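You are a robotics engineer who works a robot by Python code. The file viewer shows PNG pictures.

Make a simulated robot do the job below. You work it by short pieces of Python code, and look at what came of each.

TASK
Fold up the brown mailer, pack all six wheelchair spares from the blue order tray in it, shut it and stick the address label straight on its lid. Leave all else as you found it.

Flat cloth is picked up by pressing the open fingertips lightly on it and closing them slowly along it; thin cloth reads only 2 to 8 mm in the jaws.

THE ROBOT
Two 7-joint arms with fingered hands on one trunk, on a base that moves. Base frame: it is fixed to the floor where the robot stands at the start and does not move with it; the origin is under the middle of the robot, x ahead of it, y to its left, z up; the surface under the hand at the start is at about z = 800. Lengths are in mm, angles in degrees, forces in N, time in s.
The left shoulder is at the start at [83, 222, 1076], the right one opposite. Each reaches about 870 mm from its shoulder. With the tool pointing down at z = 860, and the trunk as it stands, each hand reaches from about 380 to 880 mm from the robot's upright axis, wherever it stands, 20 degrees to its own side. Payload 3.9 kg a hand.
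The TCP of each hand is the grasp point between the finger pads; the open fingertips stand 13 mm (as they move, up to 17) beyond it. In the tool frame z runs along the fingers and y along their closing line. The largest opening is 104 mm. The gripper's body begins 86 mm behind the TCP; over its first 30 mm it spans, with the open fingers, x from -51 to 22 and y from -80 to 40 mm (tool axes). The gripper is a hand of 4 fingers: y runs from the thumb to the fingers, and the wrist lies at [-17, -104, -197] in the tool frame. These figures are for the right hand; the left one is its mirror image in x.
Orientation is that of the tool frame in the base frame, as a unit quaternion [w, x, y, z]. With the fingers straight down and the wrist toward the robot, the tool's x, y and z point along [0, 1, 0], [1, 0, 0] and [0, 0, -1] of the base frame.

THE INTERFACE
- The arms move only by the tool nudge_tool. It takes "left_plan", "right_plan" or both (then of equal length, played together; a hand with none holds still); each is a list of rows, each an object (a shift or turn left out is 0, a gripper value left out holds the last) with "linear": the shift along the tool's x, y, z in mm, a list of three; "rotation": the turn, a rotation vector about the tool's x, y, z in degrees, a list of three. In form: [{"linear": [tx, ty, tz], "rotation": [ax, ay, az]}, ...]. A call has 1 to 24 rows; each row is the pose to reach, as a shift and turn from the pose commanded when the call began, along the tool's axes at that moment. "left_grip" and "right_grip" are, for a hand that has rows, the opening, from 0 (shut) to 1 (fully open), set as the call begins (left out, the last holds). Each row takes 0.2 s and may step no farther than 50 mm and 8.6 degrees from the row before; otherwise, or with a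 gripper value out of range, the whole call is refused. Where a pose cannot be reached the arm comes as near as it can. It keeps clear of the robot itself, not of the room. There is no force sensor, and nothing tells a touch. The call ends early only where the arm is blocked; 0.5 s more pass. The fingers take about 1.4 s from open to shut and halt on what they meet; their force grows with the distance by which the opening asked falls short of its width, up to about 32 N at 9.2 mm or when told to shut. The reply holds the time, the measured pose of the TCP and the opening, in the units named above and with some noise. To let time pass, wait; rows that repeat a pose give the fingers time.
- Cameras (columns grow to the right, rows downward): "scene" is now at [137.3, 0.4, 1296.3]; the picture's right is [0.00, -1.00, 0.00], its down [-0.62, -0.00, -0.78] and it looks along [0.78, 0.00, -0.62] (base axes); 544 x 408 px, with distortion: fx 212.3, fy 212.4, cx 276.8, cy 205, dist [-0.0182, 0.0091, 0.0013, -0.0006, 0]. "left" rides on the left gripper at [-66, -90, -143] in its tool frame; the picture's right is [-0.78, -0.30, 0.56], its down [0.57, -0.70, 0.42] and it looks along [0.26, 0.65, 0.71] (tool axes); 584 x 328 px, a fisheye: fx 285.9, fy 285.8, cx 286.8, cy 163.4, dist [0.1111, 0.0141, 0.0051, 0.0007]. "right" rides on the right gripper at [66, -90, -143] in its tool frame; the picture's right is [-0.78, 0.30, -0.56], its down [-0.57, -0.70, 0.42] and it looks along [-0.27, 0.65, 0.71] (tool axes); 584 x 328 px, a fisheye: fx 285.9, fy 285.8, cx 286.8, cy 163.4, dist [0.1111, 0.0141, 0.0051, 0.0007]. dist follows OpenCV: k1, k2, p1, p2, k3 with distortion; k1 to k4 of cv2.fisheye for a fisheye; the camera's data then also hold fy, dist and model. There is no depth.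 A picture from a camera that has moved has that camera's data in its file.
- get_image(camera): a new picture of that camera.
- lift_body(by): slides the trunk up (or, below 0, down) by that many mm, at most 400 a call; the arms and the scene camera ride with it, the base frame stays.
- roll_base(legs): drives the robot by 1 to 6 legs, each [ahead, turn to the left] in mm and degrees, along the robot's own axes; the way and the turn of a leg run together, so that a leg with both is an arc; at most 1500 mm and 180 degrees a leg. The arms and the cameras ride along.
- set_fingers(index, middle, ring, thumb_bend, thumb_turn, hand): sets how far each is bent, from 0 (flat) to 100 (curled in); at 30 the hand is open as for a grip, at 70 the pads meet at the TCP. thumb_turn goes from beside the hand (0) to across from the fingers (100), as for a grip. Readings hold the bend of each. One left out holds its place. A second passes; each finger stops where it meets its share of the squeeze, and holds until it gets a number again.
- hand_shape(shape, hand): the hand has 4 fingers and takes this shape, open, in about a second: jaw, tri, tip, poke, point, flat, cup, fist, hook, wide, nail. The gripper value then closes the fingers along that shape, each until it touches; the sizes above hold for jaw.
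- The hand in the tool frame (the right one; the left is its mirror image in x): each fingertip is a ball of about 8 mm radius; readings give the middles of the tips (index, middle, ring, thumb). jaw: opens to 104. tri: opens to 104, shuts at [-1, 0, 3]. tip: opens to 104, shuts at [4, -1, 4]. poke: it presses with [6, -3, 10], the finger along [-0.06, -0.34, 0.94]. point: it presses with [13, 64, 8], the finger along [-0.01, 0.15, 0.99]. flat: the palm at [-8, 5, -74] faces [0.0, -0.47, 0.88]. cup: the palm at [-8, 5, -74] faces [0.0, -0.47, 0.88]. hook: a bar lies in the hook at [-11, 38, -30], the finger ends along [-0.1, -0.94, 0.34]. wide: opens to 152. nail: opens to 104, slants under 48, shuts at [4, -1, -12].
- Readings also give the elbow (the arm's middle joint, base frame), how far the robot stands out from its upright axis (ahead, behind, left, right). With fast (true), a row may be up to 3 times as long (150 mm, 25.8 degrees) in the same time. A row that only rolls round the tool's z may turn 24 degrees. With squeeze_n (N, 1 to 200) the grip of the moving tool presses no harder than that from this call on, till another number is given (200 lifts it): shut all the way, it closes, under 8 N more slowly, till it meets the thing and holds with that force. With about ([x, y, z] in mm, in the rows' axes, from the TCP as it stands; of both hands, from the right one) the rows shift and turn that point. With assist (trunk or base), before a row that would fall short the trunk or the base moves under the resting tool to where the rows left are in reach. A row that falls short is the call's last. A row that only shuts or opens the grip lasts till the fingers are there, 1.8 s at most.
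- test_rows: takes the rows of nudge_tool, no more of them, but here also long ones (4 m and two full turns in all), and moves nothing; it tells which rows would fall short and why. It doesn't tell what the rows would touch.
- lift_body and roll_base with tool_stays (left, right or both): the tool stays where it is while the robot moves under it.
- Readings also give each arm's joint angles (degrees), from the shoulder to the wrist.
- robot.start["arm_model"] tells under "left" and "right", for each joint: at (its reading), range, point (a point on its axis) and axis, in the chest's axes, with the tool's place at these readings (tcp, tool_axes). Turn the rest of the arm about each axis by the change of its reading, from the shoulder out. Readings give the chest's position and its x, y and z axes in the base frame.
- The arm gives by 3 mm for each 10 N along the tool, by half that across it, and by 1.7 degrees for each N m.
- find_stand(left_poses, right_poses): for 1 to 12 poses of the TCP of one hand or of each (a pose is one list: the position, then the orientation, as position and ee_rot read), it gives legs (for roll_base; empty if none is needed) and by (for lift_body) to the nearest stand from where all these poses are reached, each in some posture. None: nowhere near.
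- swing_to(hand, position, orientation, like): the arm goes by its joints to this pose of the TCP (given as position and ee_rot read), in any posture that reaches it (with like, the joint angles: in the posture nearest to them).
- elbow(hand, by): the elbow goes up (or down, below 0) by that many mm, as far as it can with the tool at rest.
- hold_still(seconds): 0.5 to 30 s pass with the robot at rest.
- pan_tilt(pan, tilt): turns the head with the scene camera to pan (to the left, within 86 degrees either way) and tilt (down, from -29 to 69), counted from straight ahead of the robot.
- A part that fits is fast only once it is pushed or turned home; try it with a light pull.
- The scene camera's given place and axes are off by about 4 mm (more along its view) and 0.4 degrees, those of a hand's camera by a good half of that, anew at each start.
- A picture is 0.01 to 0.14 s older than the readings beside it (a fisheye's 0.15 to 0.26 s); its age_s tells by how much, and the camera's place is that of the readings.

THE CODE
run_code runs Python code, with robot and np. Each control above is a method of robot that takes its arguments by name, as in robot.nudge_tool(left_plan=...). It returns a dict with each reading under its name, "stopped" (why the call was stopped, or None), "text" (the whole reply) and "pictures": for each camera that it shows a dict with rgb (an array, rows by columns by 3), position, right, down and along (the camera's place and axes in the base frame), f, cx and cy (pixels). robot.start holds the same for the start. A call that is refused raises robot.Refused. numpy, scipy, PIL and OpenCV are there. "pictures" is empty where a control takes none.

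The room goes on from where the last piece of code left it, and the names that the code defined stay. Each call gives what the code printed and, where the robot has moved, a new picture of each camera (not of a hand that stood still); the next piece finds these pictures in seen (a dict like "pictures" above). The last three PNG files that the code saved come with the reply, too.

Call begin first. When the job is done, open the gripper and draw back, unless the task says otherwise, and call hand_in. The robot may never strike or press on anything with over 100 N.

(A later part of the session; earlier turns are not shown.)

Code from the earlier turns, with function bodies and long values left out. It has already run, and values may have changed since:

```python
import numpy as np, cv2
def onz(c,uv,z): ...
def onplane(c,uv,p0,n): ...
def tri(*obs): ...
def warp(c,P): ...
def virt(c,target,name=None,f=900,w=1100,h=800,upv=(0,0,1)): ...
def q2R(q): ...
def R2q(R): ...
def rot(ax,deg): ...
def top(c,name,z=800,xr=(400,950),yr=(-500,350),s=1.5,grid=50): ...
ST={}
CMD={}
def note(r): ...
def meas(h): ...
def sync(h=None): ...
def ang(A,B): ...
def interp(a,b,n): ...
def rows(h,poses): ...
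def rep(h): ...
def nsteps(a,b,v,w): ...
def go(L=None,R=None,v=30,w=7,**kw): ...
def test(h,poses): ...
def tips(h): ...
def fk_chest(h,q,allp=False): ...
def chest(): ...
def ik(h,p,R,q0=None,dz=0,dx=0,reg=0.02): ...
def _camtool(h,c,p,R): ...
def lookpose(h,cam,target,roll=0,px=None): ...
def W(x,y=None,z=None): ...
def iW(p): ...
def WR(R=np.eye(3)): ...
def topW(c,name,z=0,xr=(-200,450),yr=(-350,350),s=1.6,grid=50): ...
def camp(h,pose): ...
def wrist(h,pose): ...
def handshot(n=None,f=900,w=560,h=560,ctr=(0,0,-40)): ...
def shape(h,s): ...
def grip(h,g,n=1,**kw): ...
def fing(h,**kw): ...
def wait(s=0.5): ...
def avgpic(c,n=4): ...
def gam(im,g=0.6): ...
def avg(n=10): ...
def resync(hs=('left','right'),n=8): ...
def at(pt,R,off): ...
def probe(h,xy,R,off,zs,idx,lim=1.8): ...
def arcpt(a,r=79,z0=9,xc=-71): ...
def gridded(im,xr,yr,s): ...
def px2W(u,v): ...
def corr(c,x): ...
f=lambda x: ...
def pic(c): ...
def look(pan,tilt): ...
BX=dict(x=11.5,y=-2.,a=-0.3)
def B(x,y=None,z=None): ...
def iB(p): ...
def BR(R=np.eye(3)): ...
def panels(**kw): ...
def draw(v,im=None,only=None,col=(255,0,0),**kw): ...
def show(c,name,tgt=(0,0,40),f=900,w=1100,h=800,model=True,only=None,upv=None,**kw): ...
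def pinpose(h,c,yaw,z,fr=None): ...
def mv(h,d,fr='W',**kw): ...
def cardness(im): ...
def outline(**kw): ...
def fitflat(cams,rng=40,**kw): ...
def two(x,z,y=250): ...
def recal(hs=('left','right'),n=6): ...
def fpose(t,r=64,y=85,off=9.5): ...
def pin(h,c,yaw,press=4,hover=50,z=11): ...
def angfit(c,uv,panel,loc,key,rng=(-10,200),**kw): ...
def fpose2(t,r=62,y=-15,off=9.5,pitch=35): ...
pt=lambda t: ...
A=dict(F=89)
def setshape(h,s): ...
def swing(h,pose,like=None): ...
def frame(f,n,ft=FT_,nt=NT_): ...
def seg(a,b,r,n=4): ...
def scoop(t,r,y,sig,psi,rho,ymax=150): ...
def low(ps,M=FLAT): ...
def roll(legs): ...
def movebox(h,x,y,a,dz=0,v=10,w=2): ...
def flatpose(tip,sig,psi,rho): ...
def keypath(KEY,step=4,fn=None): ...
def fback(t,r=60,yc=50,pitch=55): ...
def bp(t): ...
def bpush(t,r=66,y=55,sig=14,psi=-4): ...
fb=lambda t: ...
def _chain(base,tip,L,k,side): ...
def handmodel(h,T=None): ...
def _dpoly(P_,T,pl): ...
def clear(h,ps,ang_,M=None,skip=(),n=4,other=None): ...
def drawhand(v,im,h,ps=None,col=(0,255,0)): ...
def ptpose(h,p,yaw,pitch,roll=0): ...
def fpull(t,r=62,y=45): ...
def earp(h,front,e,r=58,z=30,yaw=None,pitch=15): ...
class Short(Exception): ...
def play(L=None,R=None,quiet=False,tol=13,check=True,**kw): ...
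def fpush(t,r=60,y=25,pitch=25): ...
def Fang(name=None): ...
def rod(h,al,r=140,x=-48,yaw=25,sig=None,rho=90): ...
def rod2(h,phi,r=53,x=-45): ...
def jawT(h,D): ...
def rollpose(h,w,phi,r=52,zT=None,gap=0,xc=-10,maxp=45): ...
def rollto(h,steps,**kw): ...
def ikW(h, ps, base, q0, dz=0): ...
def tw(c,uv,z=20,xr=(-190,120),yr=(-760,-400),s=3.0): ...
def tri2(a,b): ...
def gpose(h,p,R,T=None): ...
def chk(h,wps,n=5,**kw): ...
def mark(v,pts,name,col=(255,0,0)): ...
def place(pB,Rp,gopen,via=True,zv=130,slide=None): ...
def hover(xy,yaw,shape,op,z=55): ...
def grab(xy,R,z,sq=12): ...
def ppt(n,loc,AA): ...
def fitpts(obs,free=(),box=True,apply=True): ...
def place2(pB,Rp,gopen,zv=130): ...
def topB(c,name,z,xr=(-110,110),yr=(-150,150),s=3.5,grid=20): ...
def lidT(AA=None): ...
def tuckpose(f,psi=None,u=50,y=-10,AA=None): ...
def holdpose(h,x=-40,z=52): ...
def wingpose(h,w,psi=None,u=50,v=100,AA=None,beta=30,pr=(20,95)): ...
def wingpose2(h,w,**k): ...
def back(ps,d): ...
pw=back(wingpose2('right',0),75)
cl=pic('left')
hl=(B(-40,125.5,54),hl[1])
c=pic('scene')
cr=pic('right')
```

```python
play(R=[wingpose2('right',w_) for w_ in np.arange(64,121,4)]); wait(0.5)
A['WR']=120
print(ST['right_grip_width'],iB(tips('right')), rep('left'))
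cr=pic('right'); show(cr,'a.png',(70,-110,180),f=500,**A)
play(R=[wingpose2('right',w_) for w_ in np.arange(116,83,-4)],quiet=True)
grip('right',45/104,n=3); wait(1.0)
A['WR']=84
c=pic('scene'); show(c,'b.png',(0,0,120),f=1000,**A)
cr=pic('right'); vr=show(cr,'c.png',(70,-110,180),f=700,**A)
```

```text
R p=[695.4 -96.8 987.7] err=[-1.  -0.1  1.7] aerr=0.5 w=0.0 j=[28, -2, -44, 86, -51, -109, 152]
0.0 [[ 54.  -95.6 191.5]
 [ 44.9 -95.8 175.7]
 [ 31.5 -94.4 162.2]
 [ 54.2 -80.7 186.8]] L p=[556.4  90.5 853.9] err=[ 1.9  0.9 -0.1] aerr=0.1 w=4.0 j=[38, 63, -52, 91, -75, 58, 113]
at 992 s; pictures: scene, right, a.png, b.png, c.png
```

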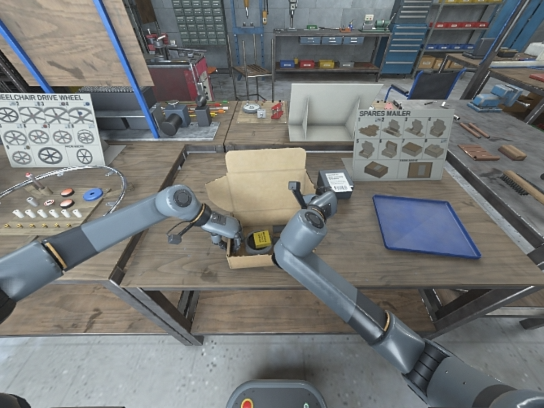

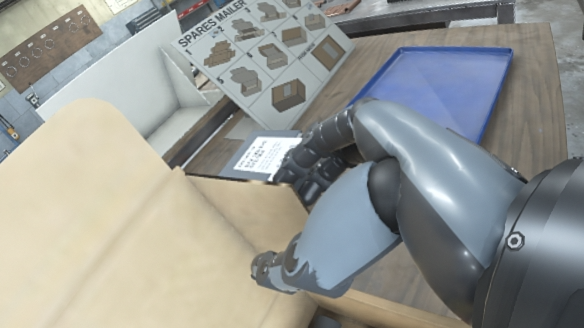

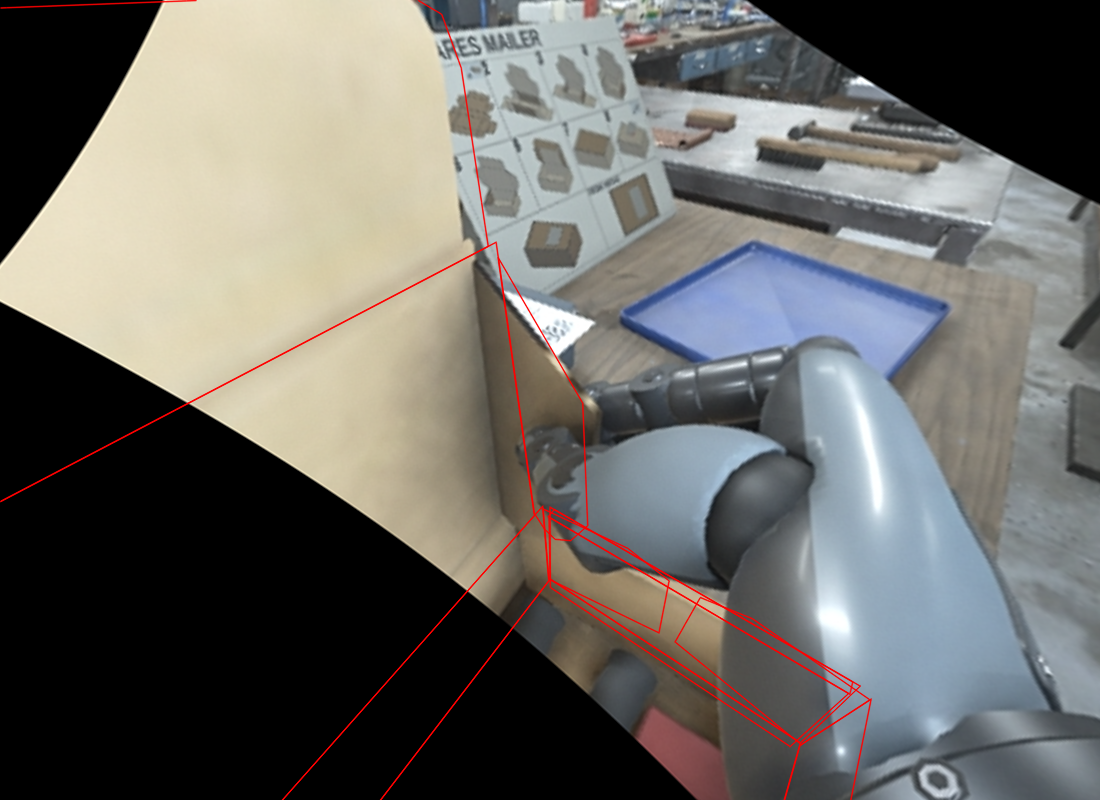

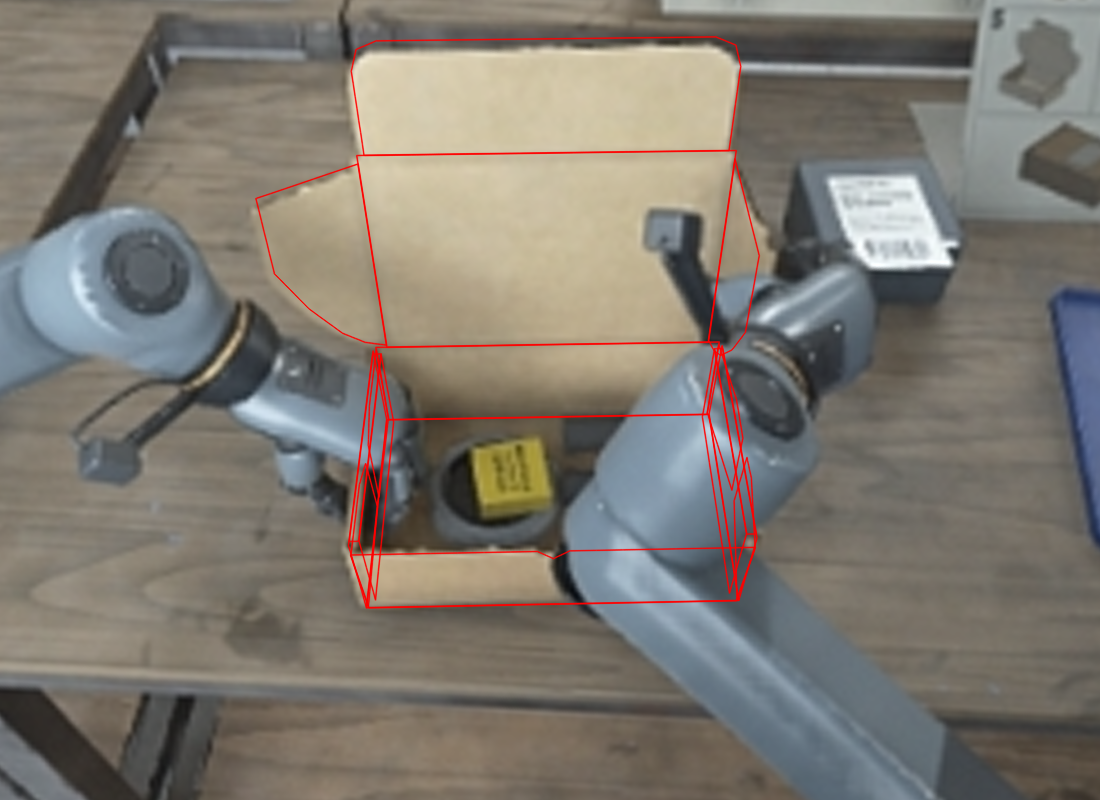

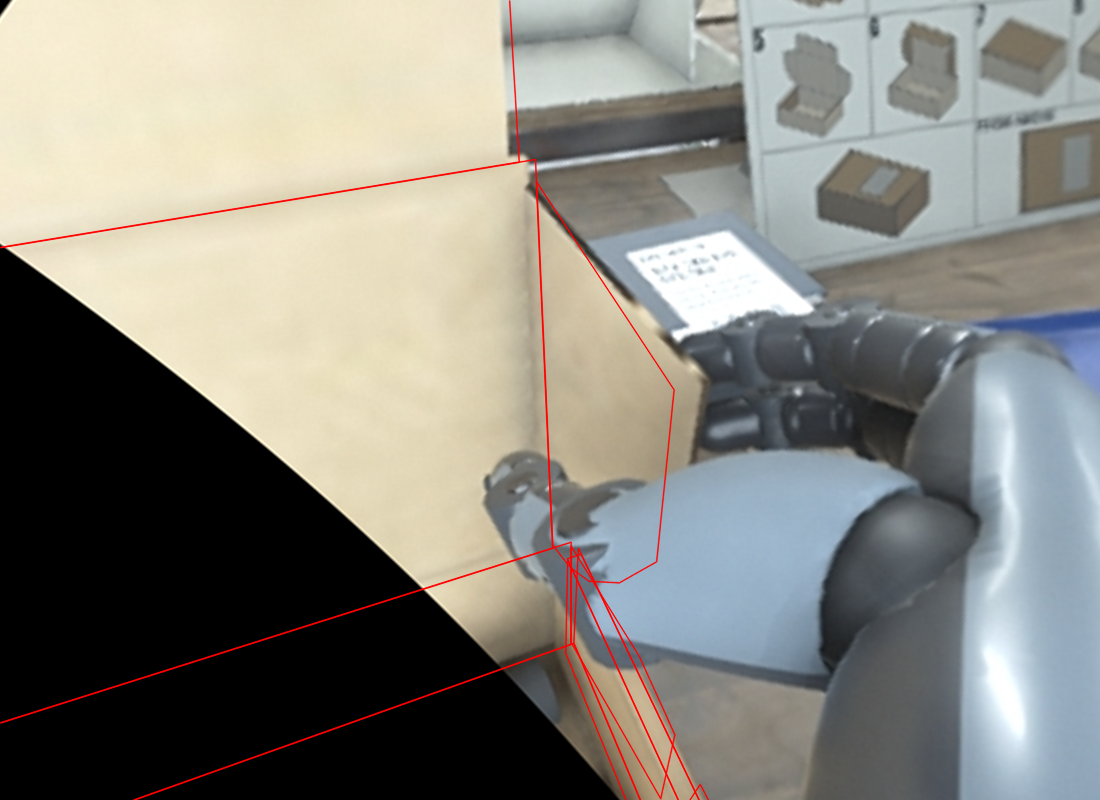

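```python
s0=dict(BX)
fitpts([(vr,(706,372),'WR',(68,128)),(vr,(529,186),'WR',(0,152)),(vr,(547,543),'WR',(0,2))],free=('WR','LID'),box=False,apply=False)
def wingpose3(h,w,psi,u=52,v=100,beta=22):
    # index fingertip pushes the outer face
    s=1 if h=='left' else -1; o,F_=lidT(); ev,ey,en=F_.T; a=np.radians(w)
    d=s*ey*np.cos(a)+en*np.sin(a); n=-s*ey*np.sin(a)+en*np.cos(a)
    R=wingpose(h,w,psi=psi,beta=beta)[1]
    return at(B(o+v*ev+s*117*ey+u*d-9*n),R,ST[h+'_fingertips'][0])
q=None
for w_,psi in [(75,77),(90,85),(105,92),(120,97),(135,100)]:
    ps=wingpose3('right',w_,psi); q,e=ik('right',*ps,q0=q); print(w_,q.round(),round(e,1),clear('right',ps,dict(A,WR=w_),other=CMD['left'],skip=[('WR','idxT')]))
```

```text
fit [-95.1 -15.9   2.4  75.9  -2.3] res [0.  2.2 2.1]
75 [ 14.  17. -46. 111. -43. -86. 144.] 0.0 [(-1, 'WR', 'midT'), (44, 'LID', 'idxT'), (60, 'SR', 'ringT'), (60, 'TR', 'ringT')]
90 [ 18.  11. -48. 104. -48. -94. 147.] 0.0 [(0, 'WR', 'midT'), (44, 'LID', 'idxT'), (58, 'SR', 'ringT'), (58, 'TR', 'ringT')]
105 [  22.    5.  -49.   96.  -51. -101.  151.] 0.0 [(1, 'WR', 'midT'), (43, 'LID', 'idxT'), (59, 'IR', 'ringT'), (59, 'TR', 'ringT')]
120 [  25.   -0.  -48.   88.  -52. -105.  154.] 0.0 [(3, 'WR', 'midT'), (38, 'LID', 'thT'), (56, 'other', 'wrist'), (62, 'IR', 'ringT')]
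135 [  28.   -4.  -48.   82.  -53. -107.  156.] 0.0 [(4, 'WR', 'midT'), (28, 'LID', 'thT'), (30, 'other', 'wrist'), (63, 'TK', 'idxT')]
at 992 s; pictures: none, as the robot has not moved
```

```python
def pushwing(h,wmax,w0=75,wend=70,u=56):
    ws=list(np.linspace(w0,wmax,int((wmax-w0)/4)+2)); f=lambda w_: wingpose3(h,w_,np.interp(w_,[70,105,135],[74,92,100]),u=u)
    k=h[0].upper()
    go(**{k:f(w0)},v=8,quiet=True); play(**{k:[f(w_) for w_ in ws[1:]]}); wait(0.5)
    A['W'+k]=wmax; c=pic(h); show(c,'a.png',(70,110 if h=='left' else -110,180),f=500,**A); print(iB(tips(h))[0])
    play(**{k:[f(w_) for w_ in np.linspace(wmax,wend,14)[1:]]},quiet=True); wait(1.0)
    A['W'+k]=88; c=pic(h); return show(c,'b.png',(70,110 if h=='left' else -110,170),f=700,**A)
grip('right',55/104)
vr=pushwing('right',134)
```

```text
R p=[682.1 -58.1 976.4] err=[-0.7 -1.9 -0.4] aerr=0.1 w=55.4 j=[31, -1, -51, 83, -48, -110, 158]
[ 47.5 -86.3 184.2]
at 1002 s; pictures: scene, right, a.png, b.png
```

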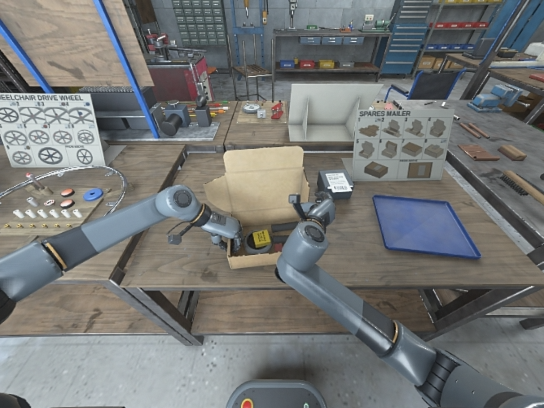

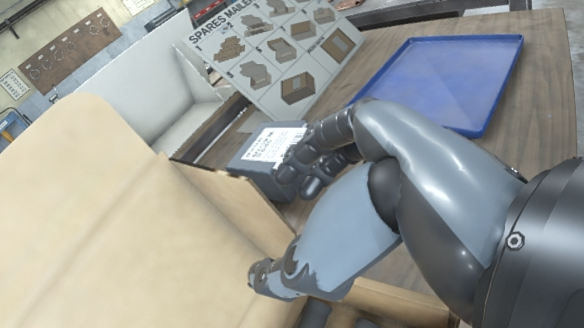

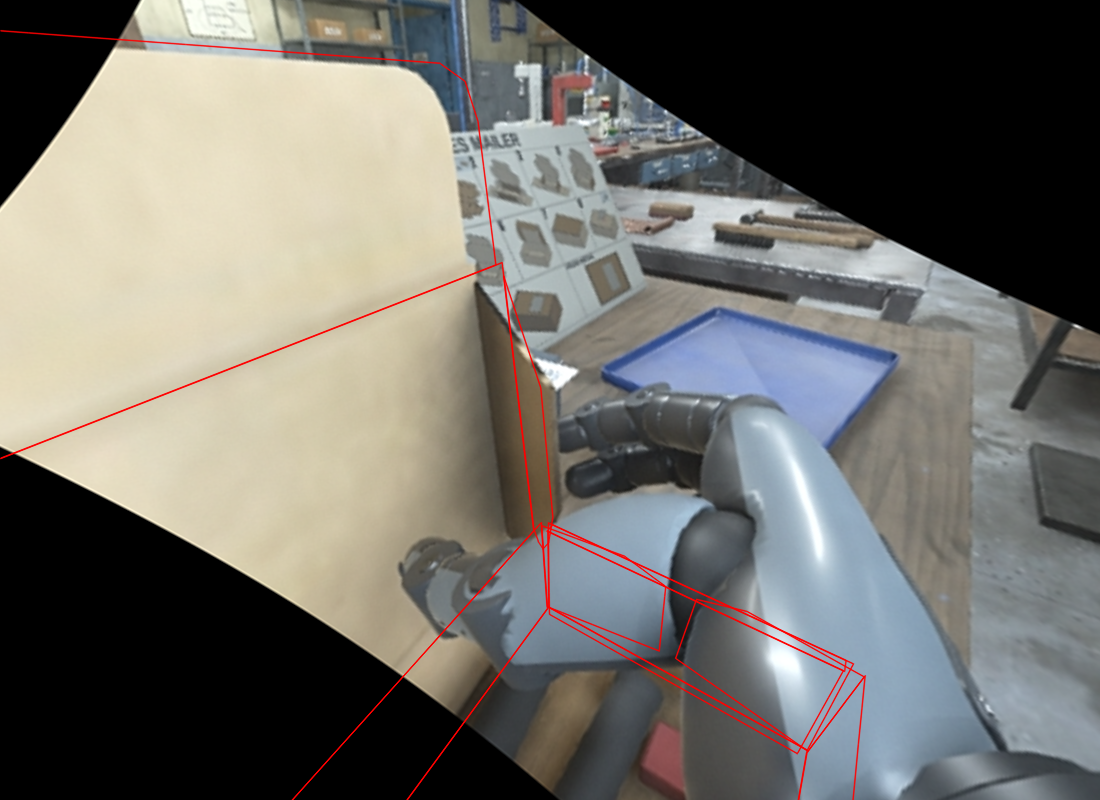

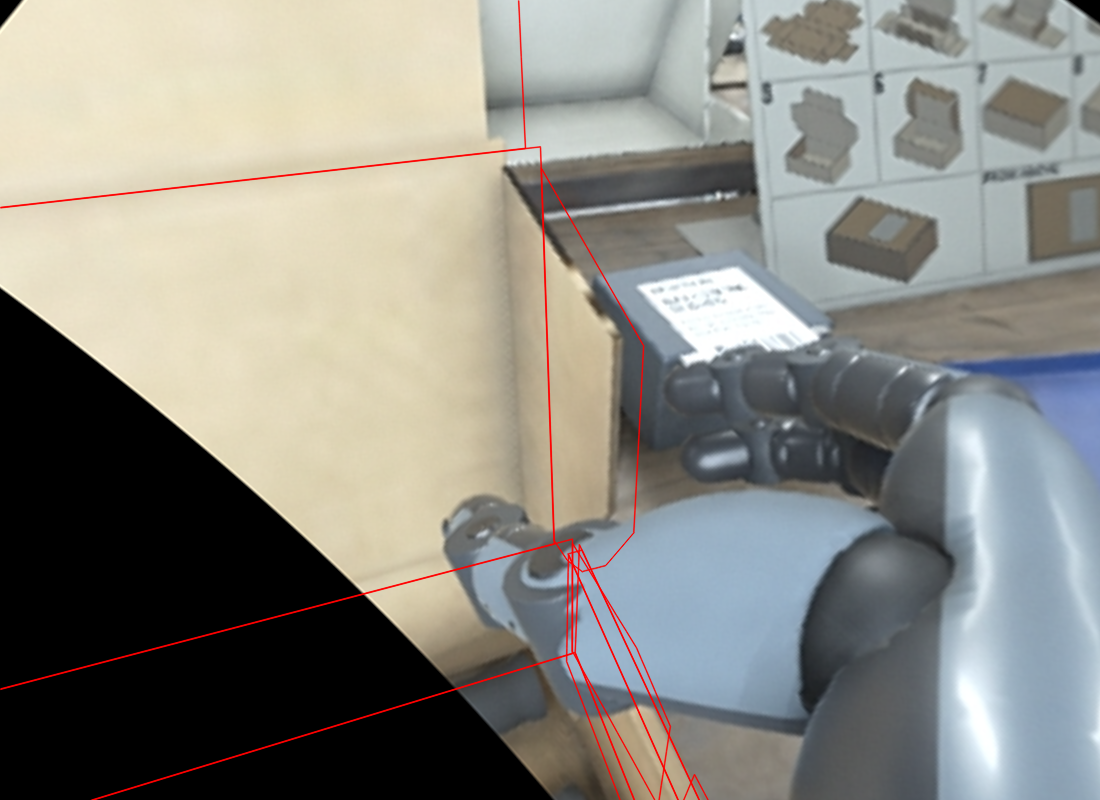

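```python
go(R=back(CMD['right'],60),v=15,quiet=True)
ps=lookpose('right',B(-215,-112,260),B(50,-112,130),roll=0)
print(iB(ps[0]),chk('right',[ps]),ik('right',*ps))
go(R=ps,v=20); wait(0.6)
cr=avgpic('right',3); vr=show(cr,'a.png',(40,-90,140),f=800,**A)
c=avgpic('scene',3); vS=show(c,'b.png',(0,0,120),f=1000,**A)
```

```text
[ -66.2 -189.2  188.8] (52, 'WR', 'idxT') (array([ 10. ,  73.3, -48.8, 143.2, -24.1, -66.6,  93. ]), 0.013423166863865875)
R p=[ 609.6 -223.1  989.4] err=[-1.2 -2.   0.6] aerr=0.4 w=54.9 j=[8, 72, -47, 143, -24, -66, 91]
at 1006 s; pictures: scene, right, a.png, b.png
```

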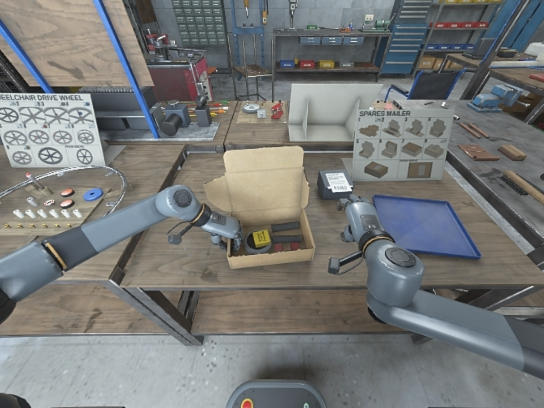

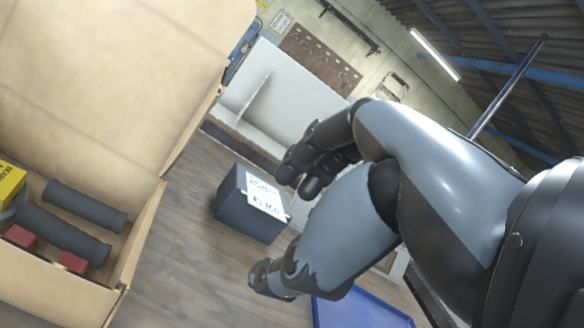

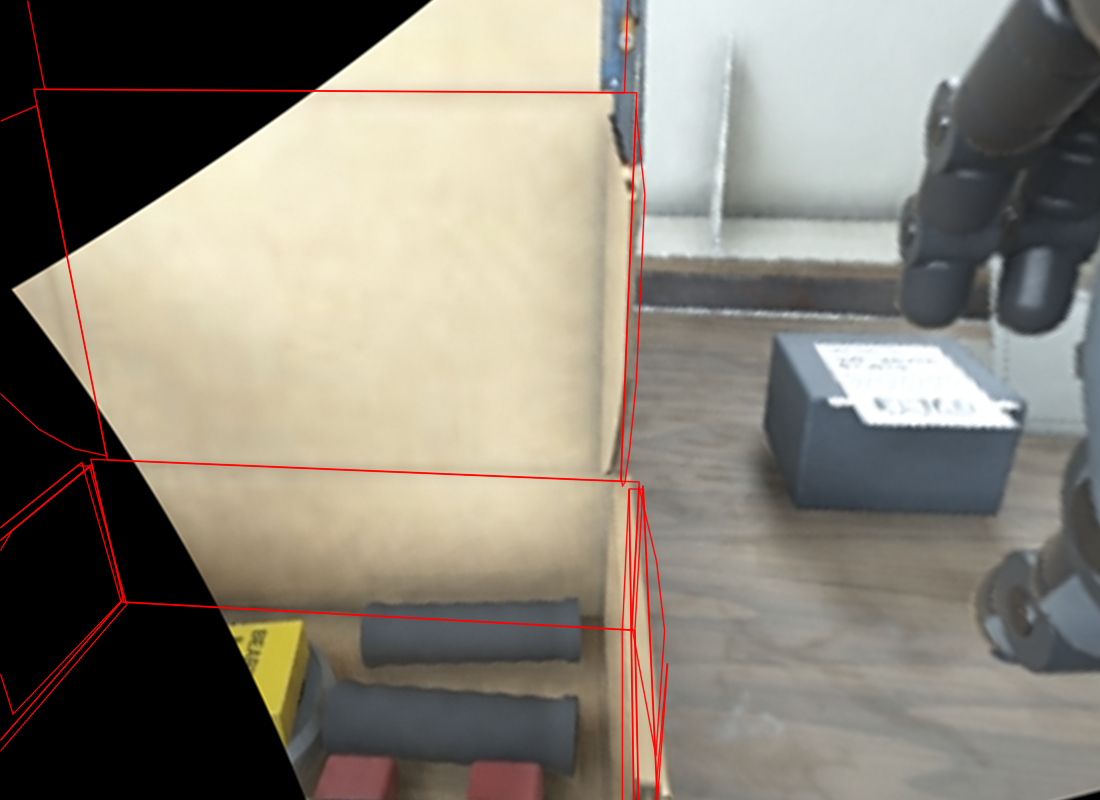

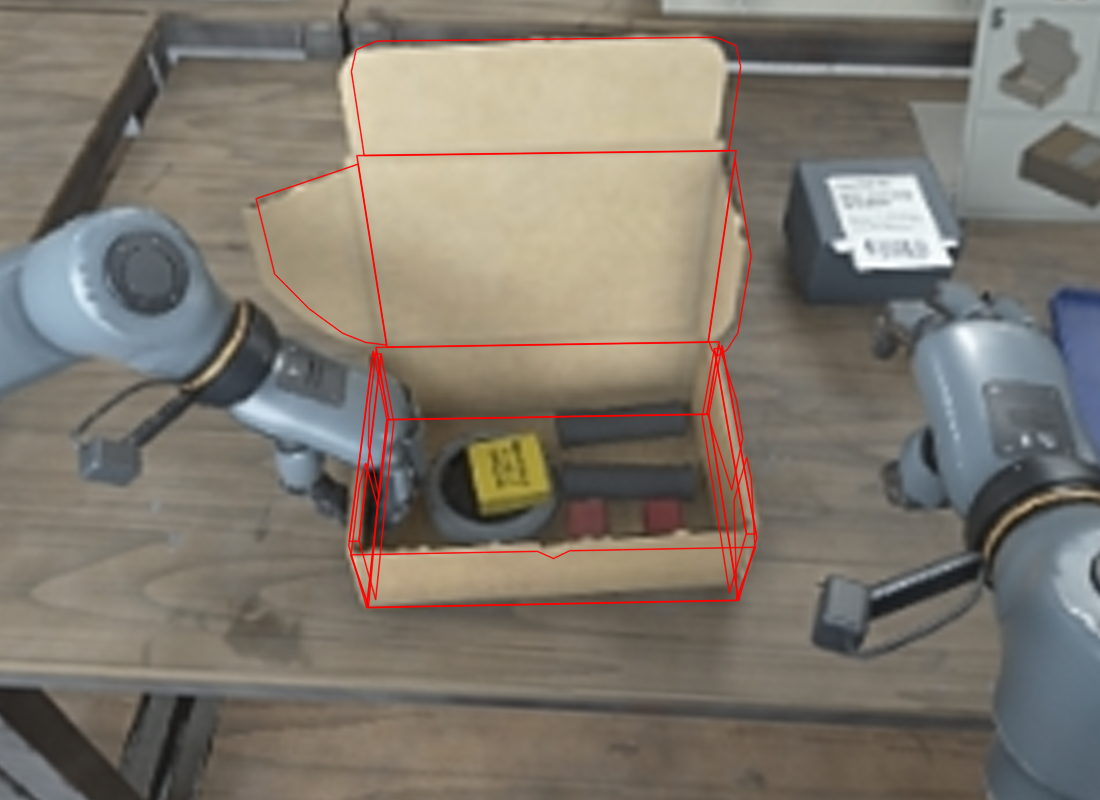

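```python
fitpts([(vr,(611,117),'WR',(0,152)),(vr,(634,195),'WR',(68,128)),(vr,(626,380),'WR',(68,68)),(vr,(607,473),'WR',(0,2)),(vr,(611,95),'LID',(158,-117)),
 (vS,(366,606),None,(-82,126,1)),(vS,(741,594),None,(-82,-126,1)),(vS,(245,209),'WL',(68,-128)),(vS,(348,167),'WL',(0,-152)),(vS,(744,235),'WR',(68,128))],free=('WR','LID','WL'))
show(cr,'a.png',(40,-90,140),f=800,**A)
q=None; Mj=handmodel('right',jawT('right',20))
for f_ in (0,25,50,75,108):
    ps=tuckpose(f_,y=-20); q,e=ik('right',*ps,q0=q); print(f_,iB(ps[0]),iB(wrist('right',ps)),q.round(),round(e,1),clear('right',ps,dict(A,TK=f_),M=Mj,other=CMD['left'],skip=[('TK',k) for k in('idxT','midT','ringT','thT')]))
```

```text
fit [-92.9 -12.8   4.6  86.9  -3.1   7.7] res [3.9 3.1 3.6 2.1 2.7 3.6 3.9 1.1 2.2 5.1]
0 [107.7 -20.  291.2] [-25.4 -37.  469.7] [ 64.  28. -47.  99.  30. -89.  58.] 0.0 [(9, 'TK', 'thM'), (39, 'LID', 'thT'), (82, 'WR', 'ringT'), (134, 'WL', 'idxT')]
25 [ 85.2 -20.  288.5] [-94.1 -37.  420.6] [ 55.  33. -52. 112.   9. -82.  66.] 0.0 [(7, 'TK', 'thM'), (41, 'LID', 'thT'), (81, 'WR', 'ringT'), (133, 'WL', 'idxT')]
50 [ 65.9 -20.  276.6] [-144.1  -37.   350.9] [ 47.  37. -60. 116. -17. -75.  77.] 0.0 [(4, 'TK', 'thM'), (41, 'LID', 'midT'), (79, 'WR', 'ringT'), (118, 'other', 'cam')]
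75 [ 53.3 -20.  257.8] [-169.2  -37.   267.9] [ 42.  39. -68. 111. -45. -70.  95.] 0.0 [(0, 'TK', 'thM'), (40, 'LID', 'midT'), (72, 'WR', 'ringT'), (112, 'other', 'cam')]
108 [ 50.6 -20.  228.2] [-159.2  -37.   153.1] [ 44.  37. -78.  94. -74. -77. 120.] 0.0 [(-4, 'TK', 'thM'), (30, 'F', 'wrist'), (38, 'LID', 'midT'), (52, 'other', 'cam')]
at 1006 s; pictures: a.png
```

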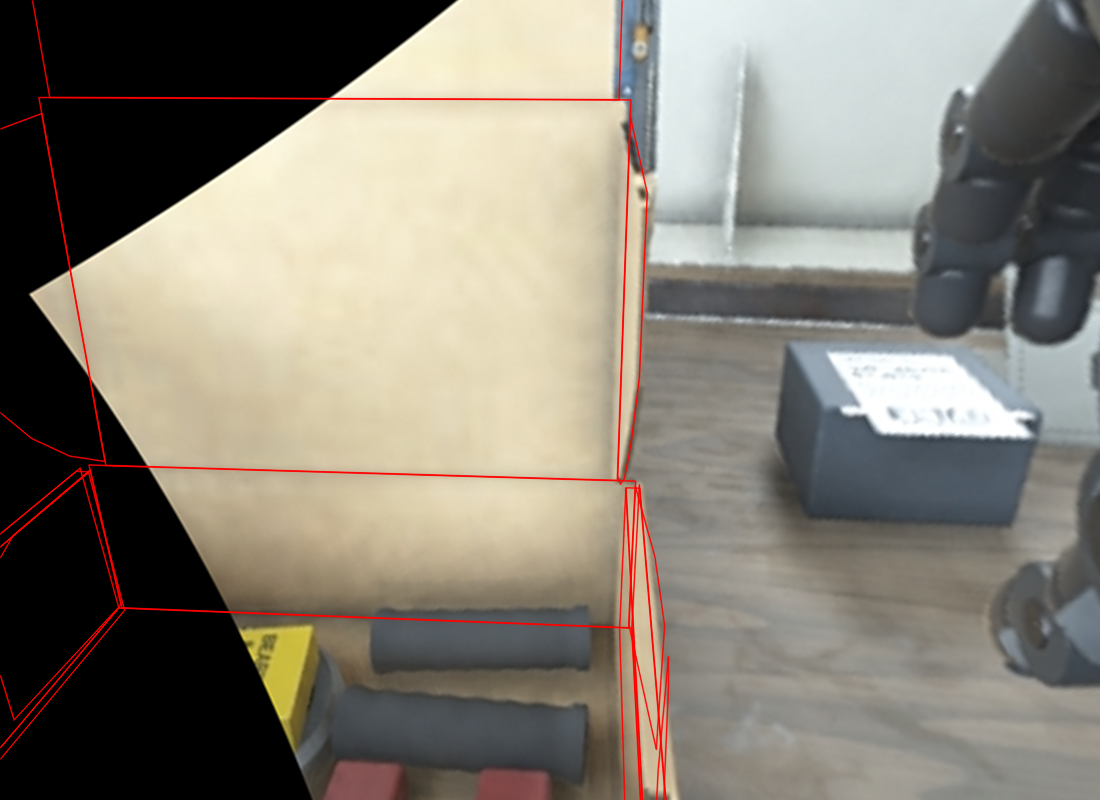

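```python
pt=tuckpose(0,y=-20); pre=back(pt,60)
wps=[(B(-30,-170,300),pt[1]),(B(20,-80,365),pt[1]),pre]
print(chk('right',wps))
go(R=wps,v=30); recal(('right',),n=4); wait(0.5)
cr=pic('right'); vr=show(cr,'a.png',(100,-10,290),f=600,**A)
```

```text
(35, 'TK', 'idxT')
R p=[ 728.4   -7.3 1148.9] err=[ 1.3  0.4 -1.5] aerr=0.4 w=54.9 j=[62, 12, -30, 95, 17, -101, 43]
recal right [-0.2  0.1 -0.1] [0.2 1.  0.6] 0.15
at 1012 s; pictures: scene, right, a.png
```

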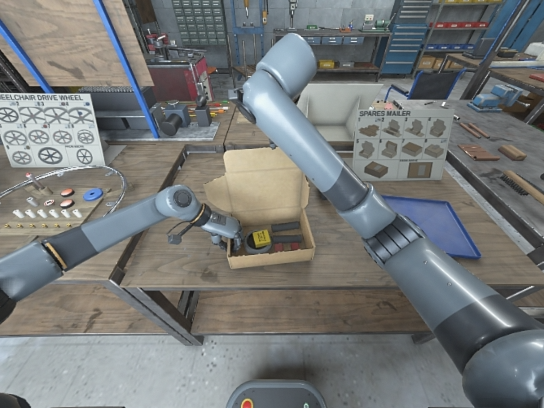

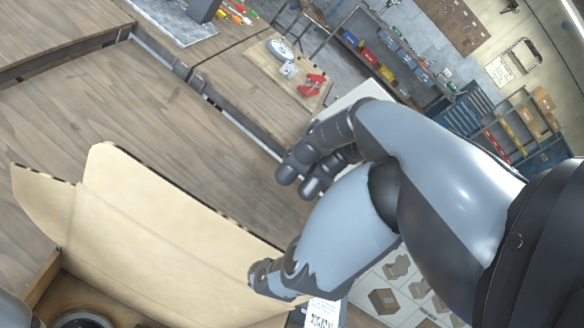

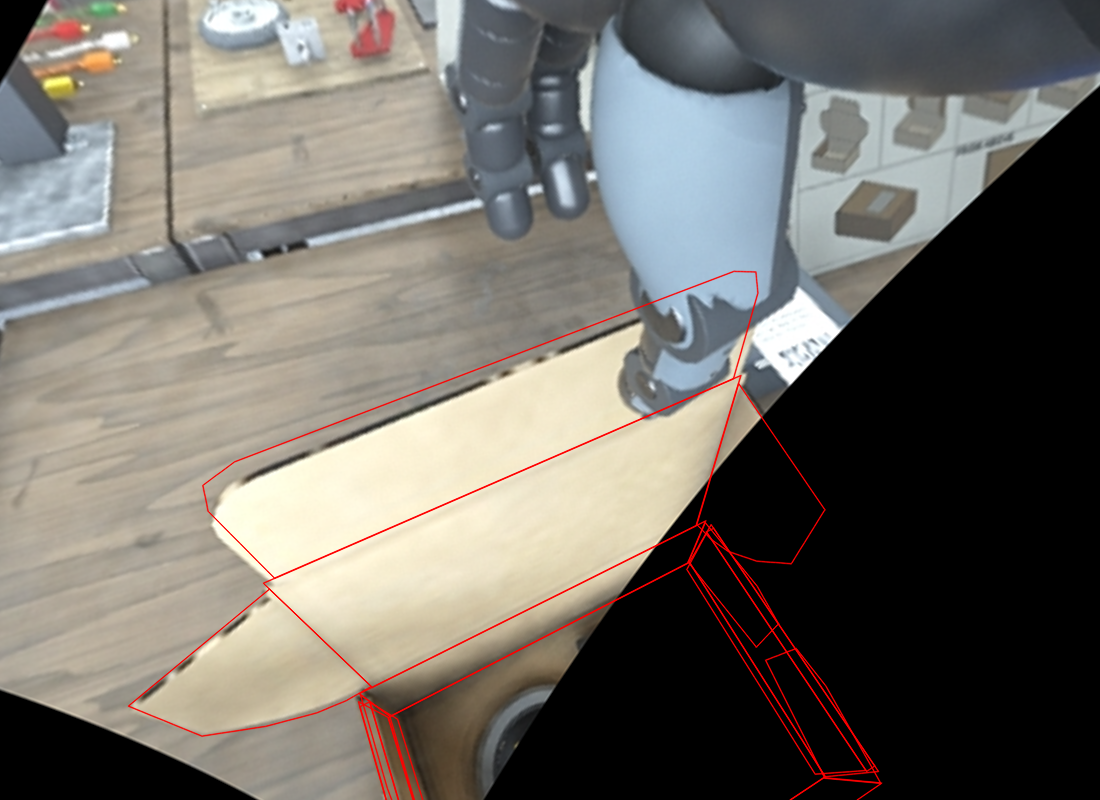

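```python
tp=lambda f_: tuckpose(f_,psi=np.interp(f_,[0,100],[14,88]),y=-20,u=52)
go(R=tp(5),v=10)
grip('right',0.0,n=2,squeeze_n=16); wait(0.7); print(ST['right_grip_width'],iB(tips('right')))
play(R=[tp(f_) for f_ in np.arange(9,56,4)]); wait(0.5); A['TK']=53
print(ST['right_grip_width'],iB(tips('right')), rep('left'))
cr=pic('right'); vr=show(cr,'a.png',(90,20,240),f=500,**A)
c=pic('scene'); show(c,'b.png',(0,0,120),f=1000,**A)
cl=pic('left'); show(cl,'c.png',(60,-40,160),f=450,**A)
```

```text
R p=[ 729.7   -6.6 1094.2] err=[-2.  -0.3  0.8] aerr=0.3 w=54.9 j=[54, 13, -34, 98, 12, -94, 44]
0.3 [[105.5 -12.7 291.6]
 [107.8 -30.9 291.1]
 [106.6 -49.8 294.4]
 [ 92.2 -19.  289.9]]
R p=[ 688.9  -18.5 1084.7] err=[-3.8 -0.1  8.8] aerr=0.5 w=0.3 j=[33, 24, -49, 115, -30, -67, 64]
0.3 [[ 65.8 -11.9 284.6]
 [ 65.9 -30.2 286.2]
 [ 63.7 -49.2 288.9]
 [ 54.5 -19.  276.9]] L p=[555.5  88.3 853.2] err=[ 1.  -1.3 -0.8] aerr=0.2 w=3.2 j=[38, 62, -52, 91, -75, 58, 113]
at 1021 s; pictures: scene, right, a.png, b.png, c.png
```

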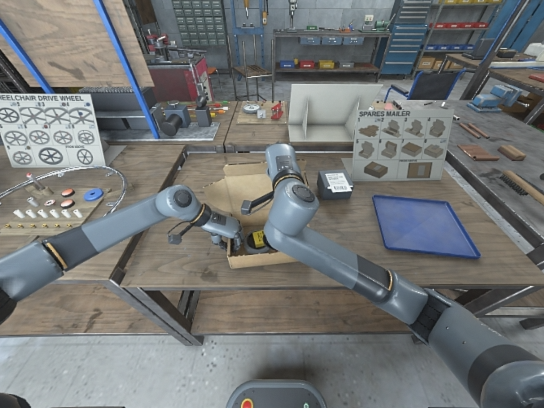

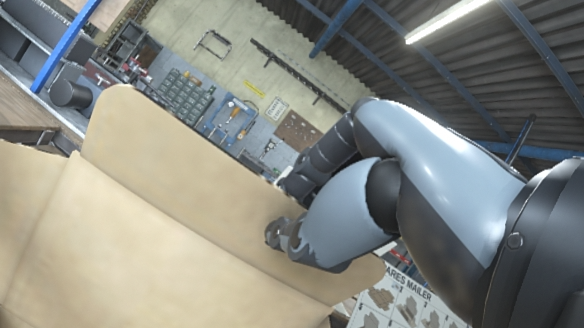

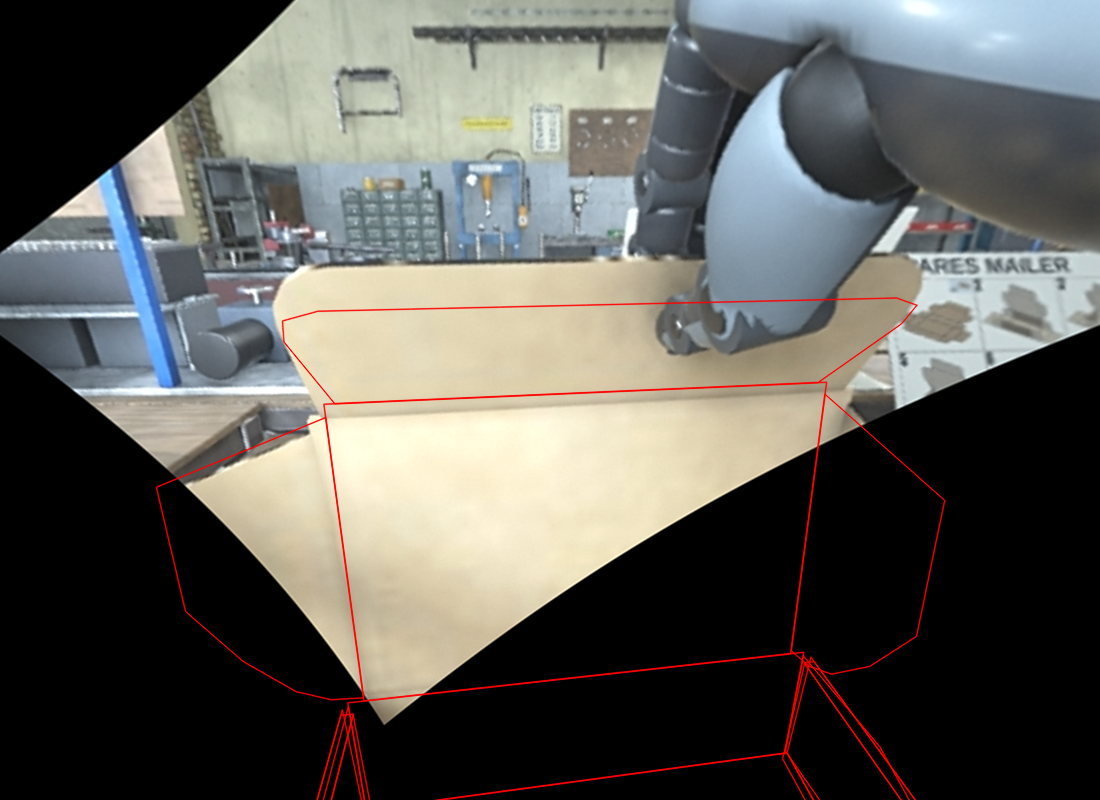

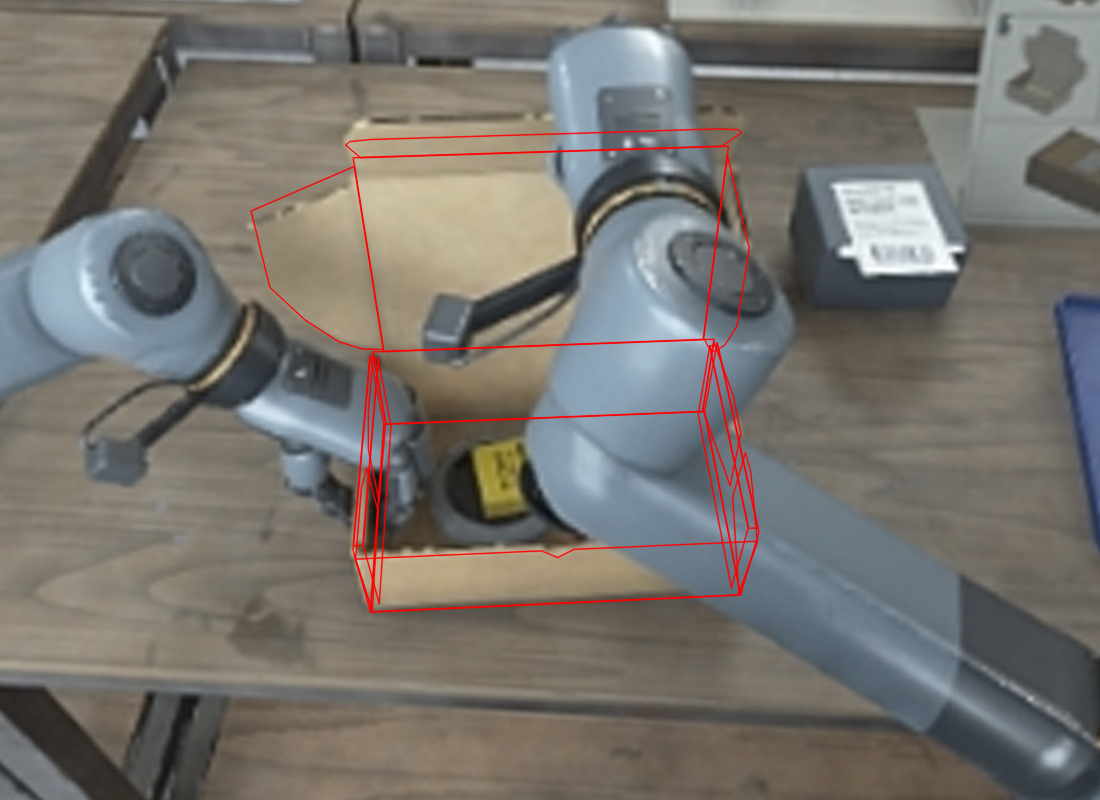

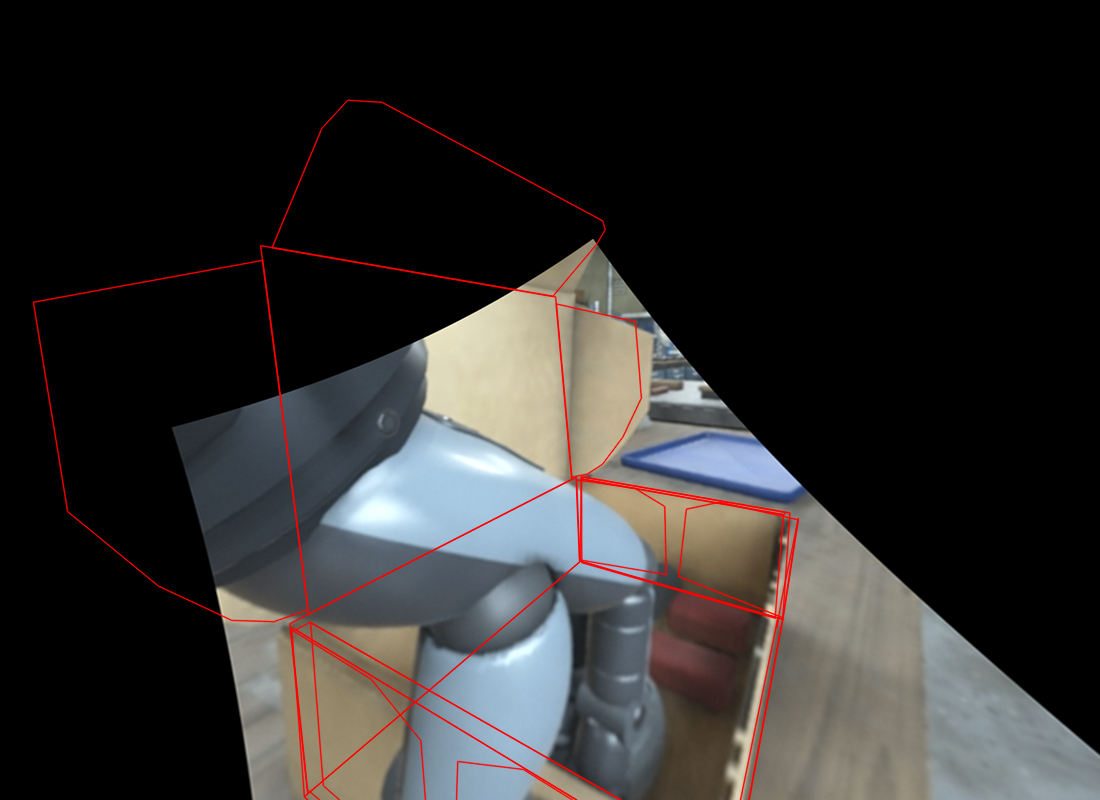

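```python
print(ST['chest position'])
for f0,f1 in ((57,70),(73,86)):
    play(R=[tp(f_) for f_ in np.arange(f0,f1,4)],tol=16); print(ST['chest position'],iB(tips('right'))[[0,3]].ravel())
wait(0.5); A['TK']=85
cr=pic('right'); vr=show(cr,'a.png',(90,20,240),f=500,**A)
c=pic('scene'); vS=show(c,'b.png',(0,0,120),f=1000,**A)
```

```text
[95.2, -143.0, 1198.7]
R p=[ 681.   -22.6 1067. ] err=[-3.3 -1.6  3.5] aerr=0.7 w=0.3 j=[26, 27, -52, 111, -52, -58, 79]
[97.1, -144.0, 1197.9] [ 57.  -13.4 268.6  46.8 -20.8 258.4]
R p=[ 678.5  -22.9 1053.9] err=[-1.  -0.4  4.7] aerr=0.5 w=0.3 j=[25, 29, -54, 104, -74, -55, 99]
[97.5, -144.0, 1198.0] [ 54.  -13.  257.   47.5 -20.  244.5]
at 1024 s; pictures: scene, right, a.png, b.png
```

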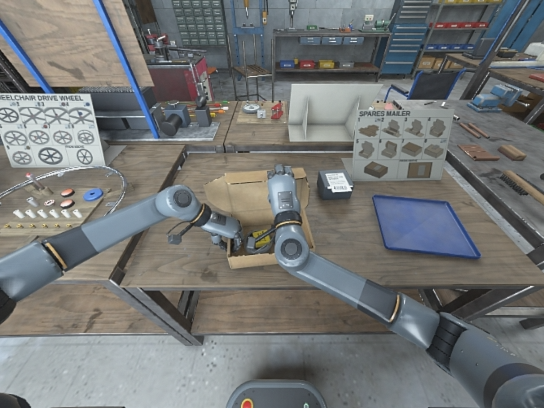

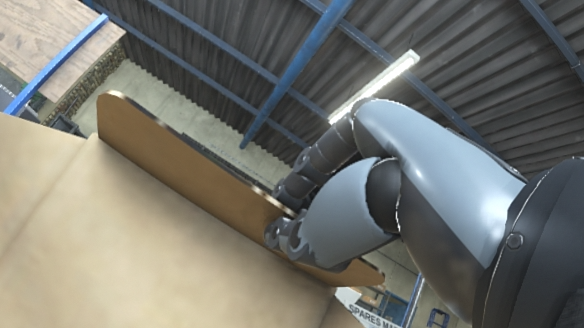

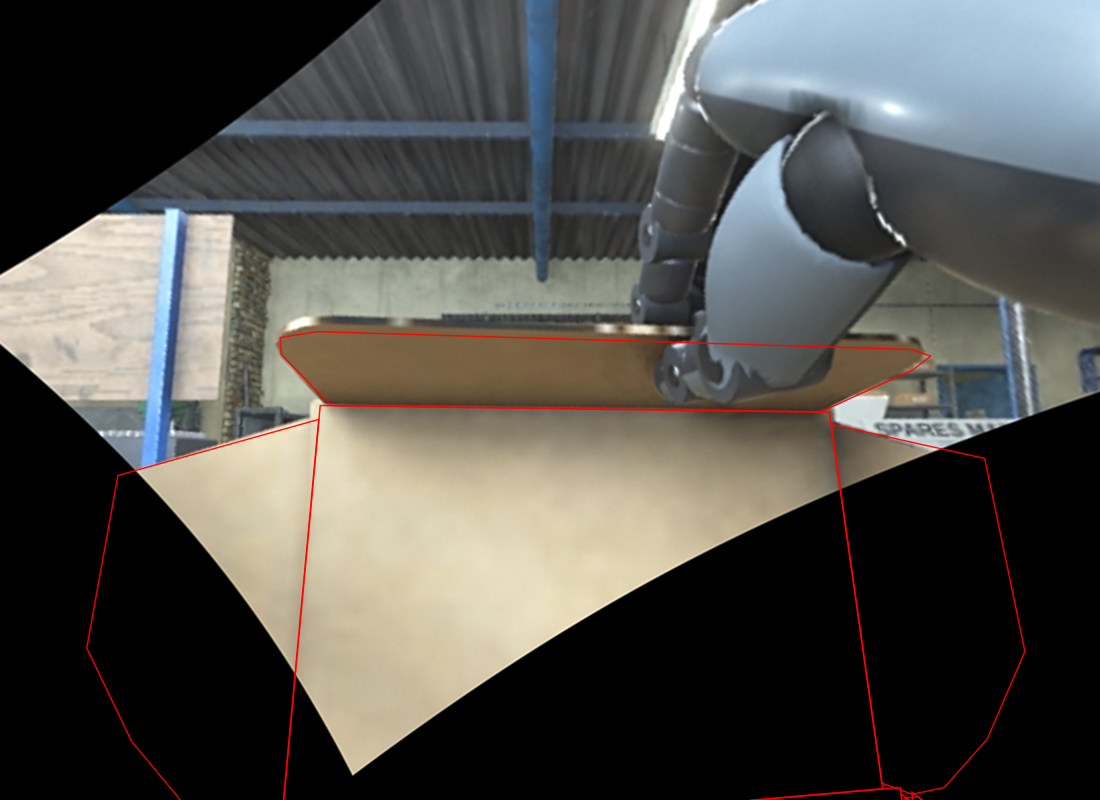

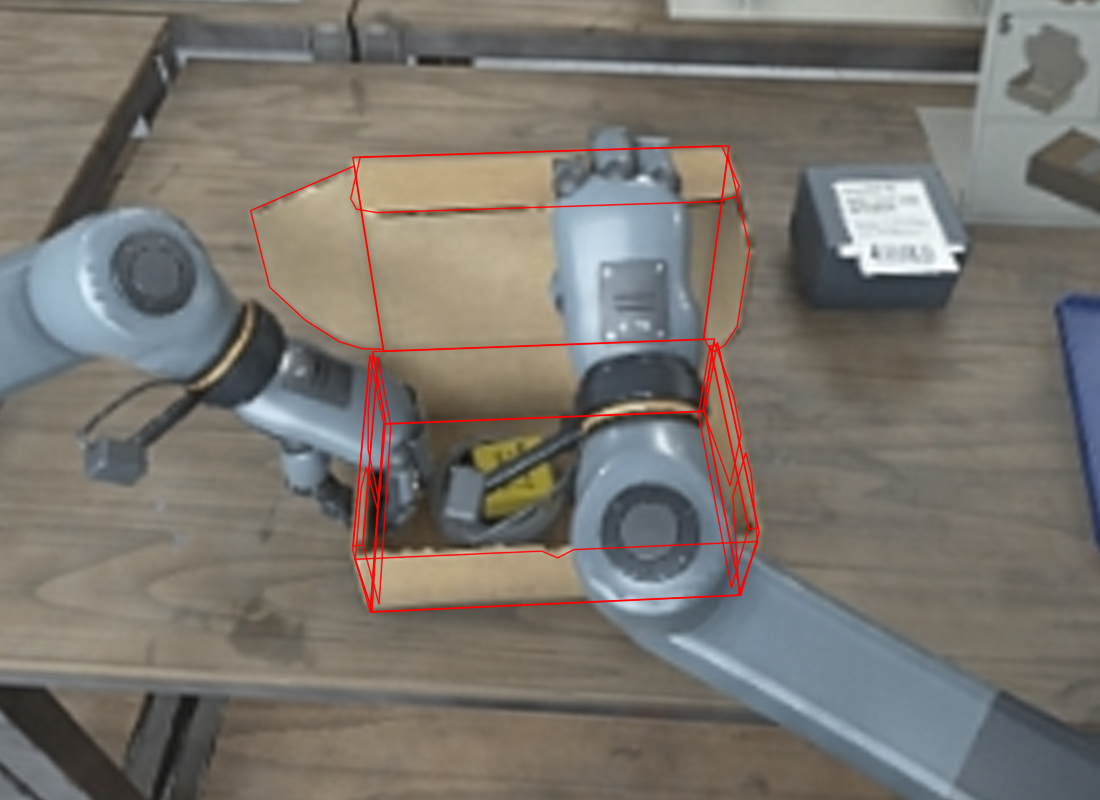

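```python
tp=lambda f_: tuckpose(f_,psi=np.interp(f_,[0,85,108],[14,77,88]),y=-20,u=52)
print(clear('right',tp(108),dict(A,TK=108),other=CMD['left'],skip=[('TK','*')]))
play(R=[tp(f_) for f_ in np.arange(88,109,4)],tol=16); wait(0.5); A['TK']=108
cr=pic('right'); vr=show(cr,'a.png',(90,20,240),f=500,**A); print(iB(tips('right'))[[0,3]].ravel())
play(R=[tp(f_) for f_ in np.arange(104,63,-4)],tol=16)
grip('right',50/104,n=3); wait(0.5)
go(R=back(CMD['right'],55),v=12); wait(0.5); A['TK']=66
cr=pic('right'); vr=show(cr,'b.png',(90,20,240),f=500,**A)
c=pic('scene'); vS=show(c,'c.png',(0,0,120),f=1000,**A)
```

```text
[(31, 'F', 'wrist'), (38, 'LID', 'idxT'), (53, 'other', 'cam'), (61, 'WR', 'ringT')]
R p=[ 678.4  -22.3 1032. ] err=[-1.1  0.2  4.2] aerr=0.4 w=0.3 j=[26, 29, -58, 94, -91, -61, 118]
[ 53.5 -12.4 236.1  49.8 -19.8 221.9]
R p=[ 686.5  -20.4 1068.2] err=[-0.1 -0.1  0.6] aerr=0.2 w=0.3 j=[27, 24, -50, 112, -46, -60, 73]
R p=[ 643.2  -33.3 1100.1] err=[-0.2  0.3  1.2] aerr=0.1 w=48.3 j=[24, 24, -51, 122, -45, -66, 66]
at 1033 s; pictures: scene, right, a.png, b.png, c.png
```

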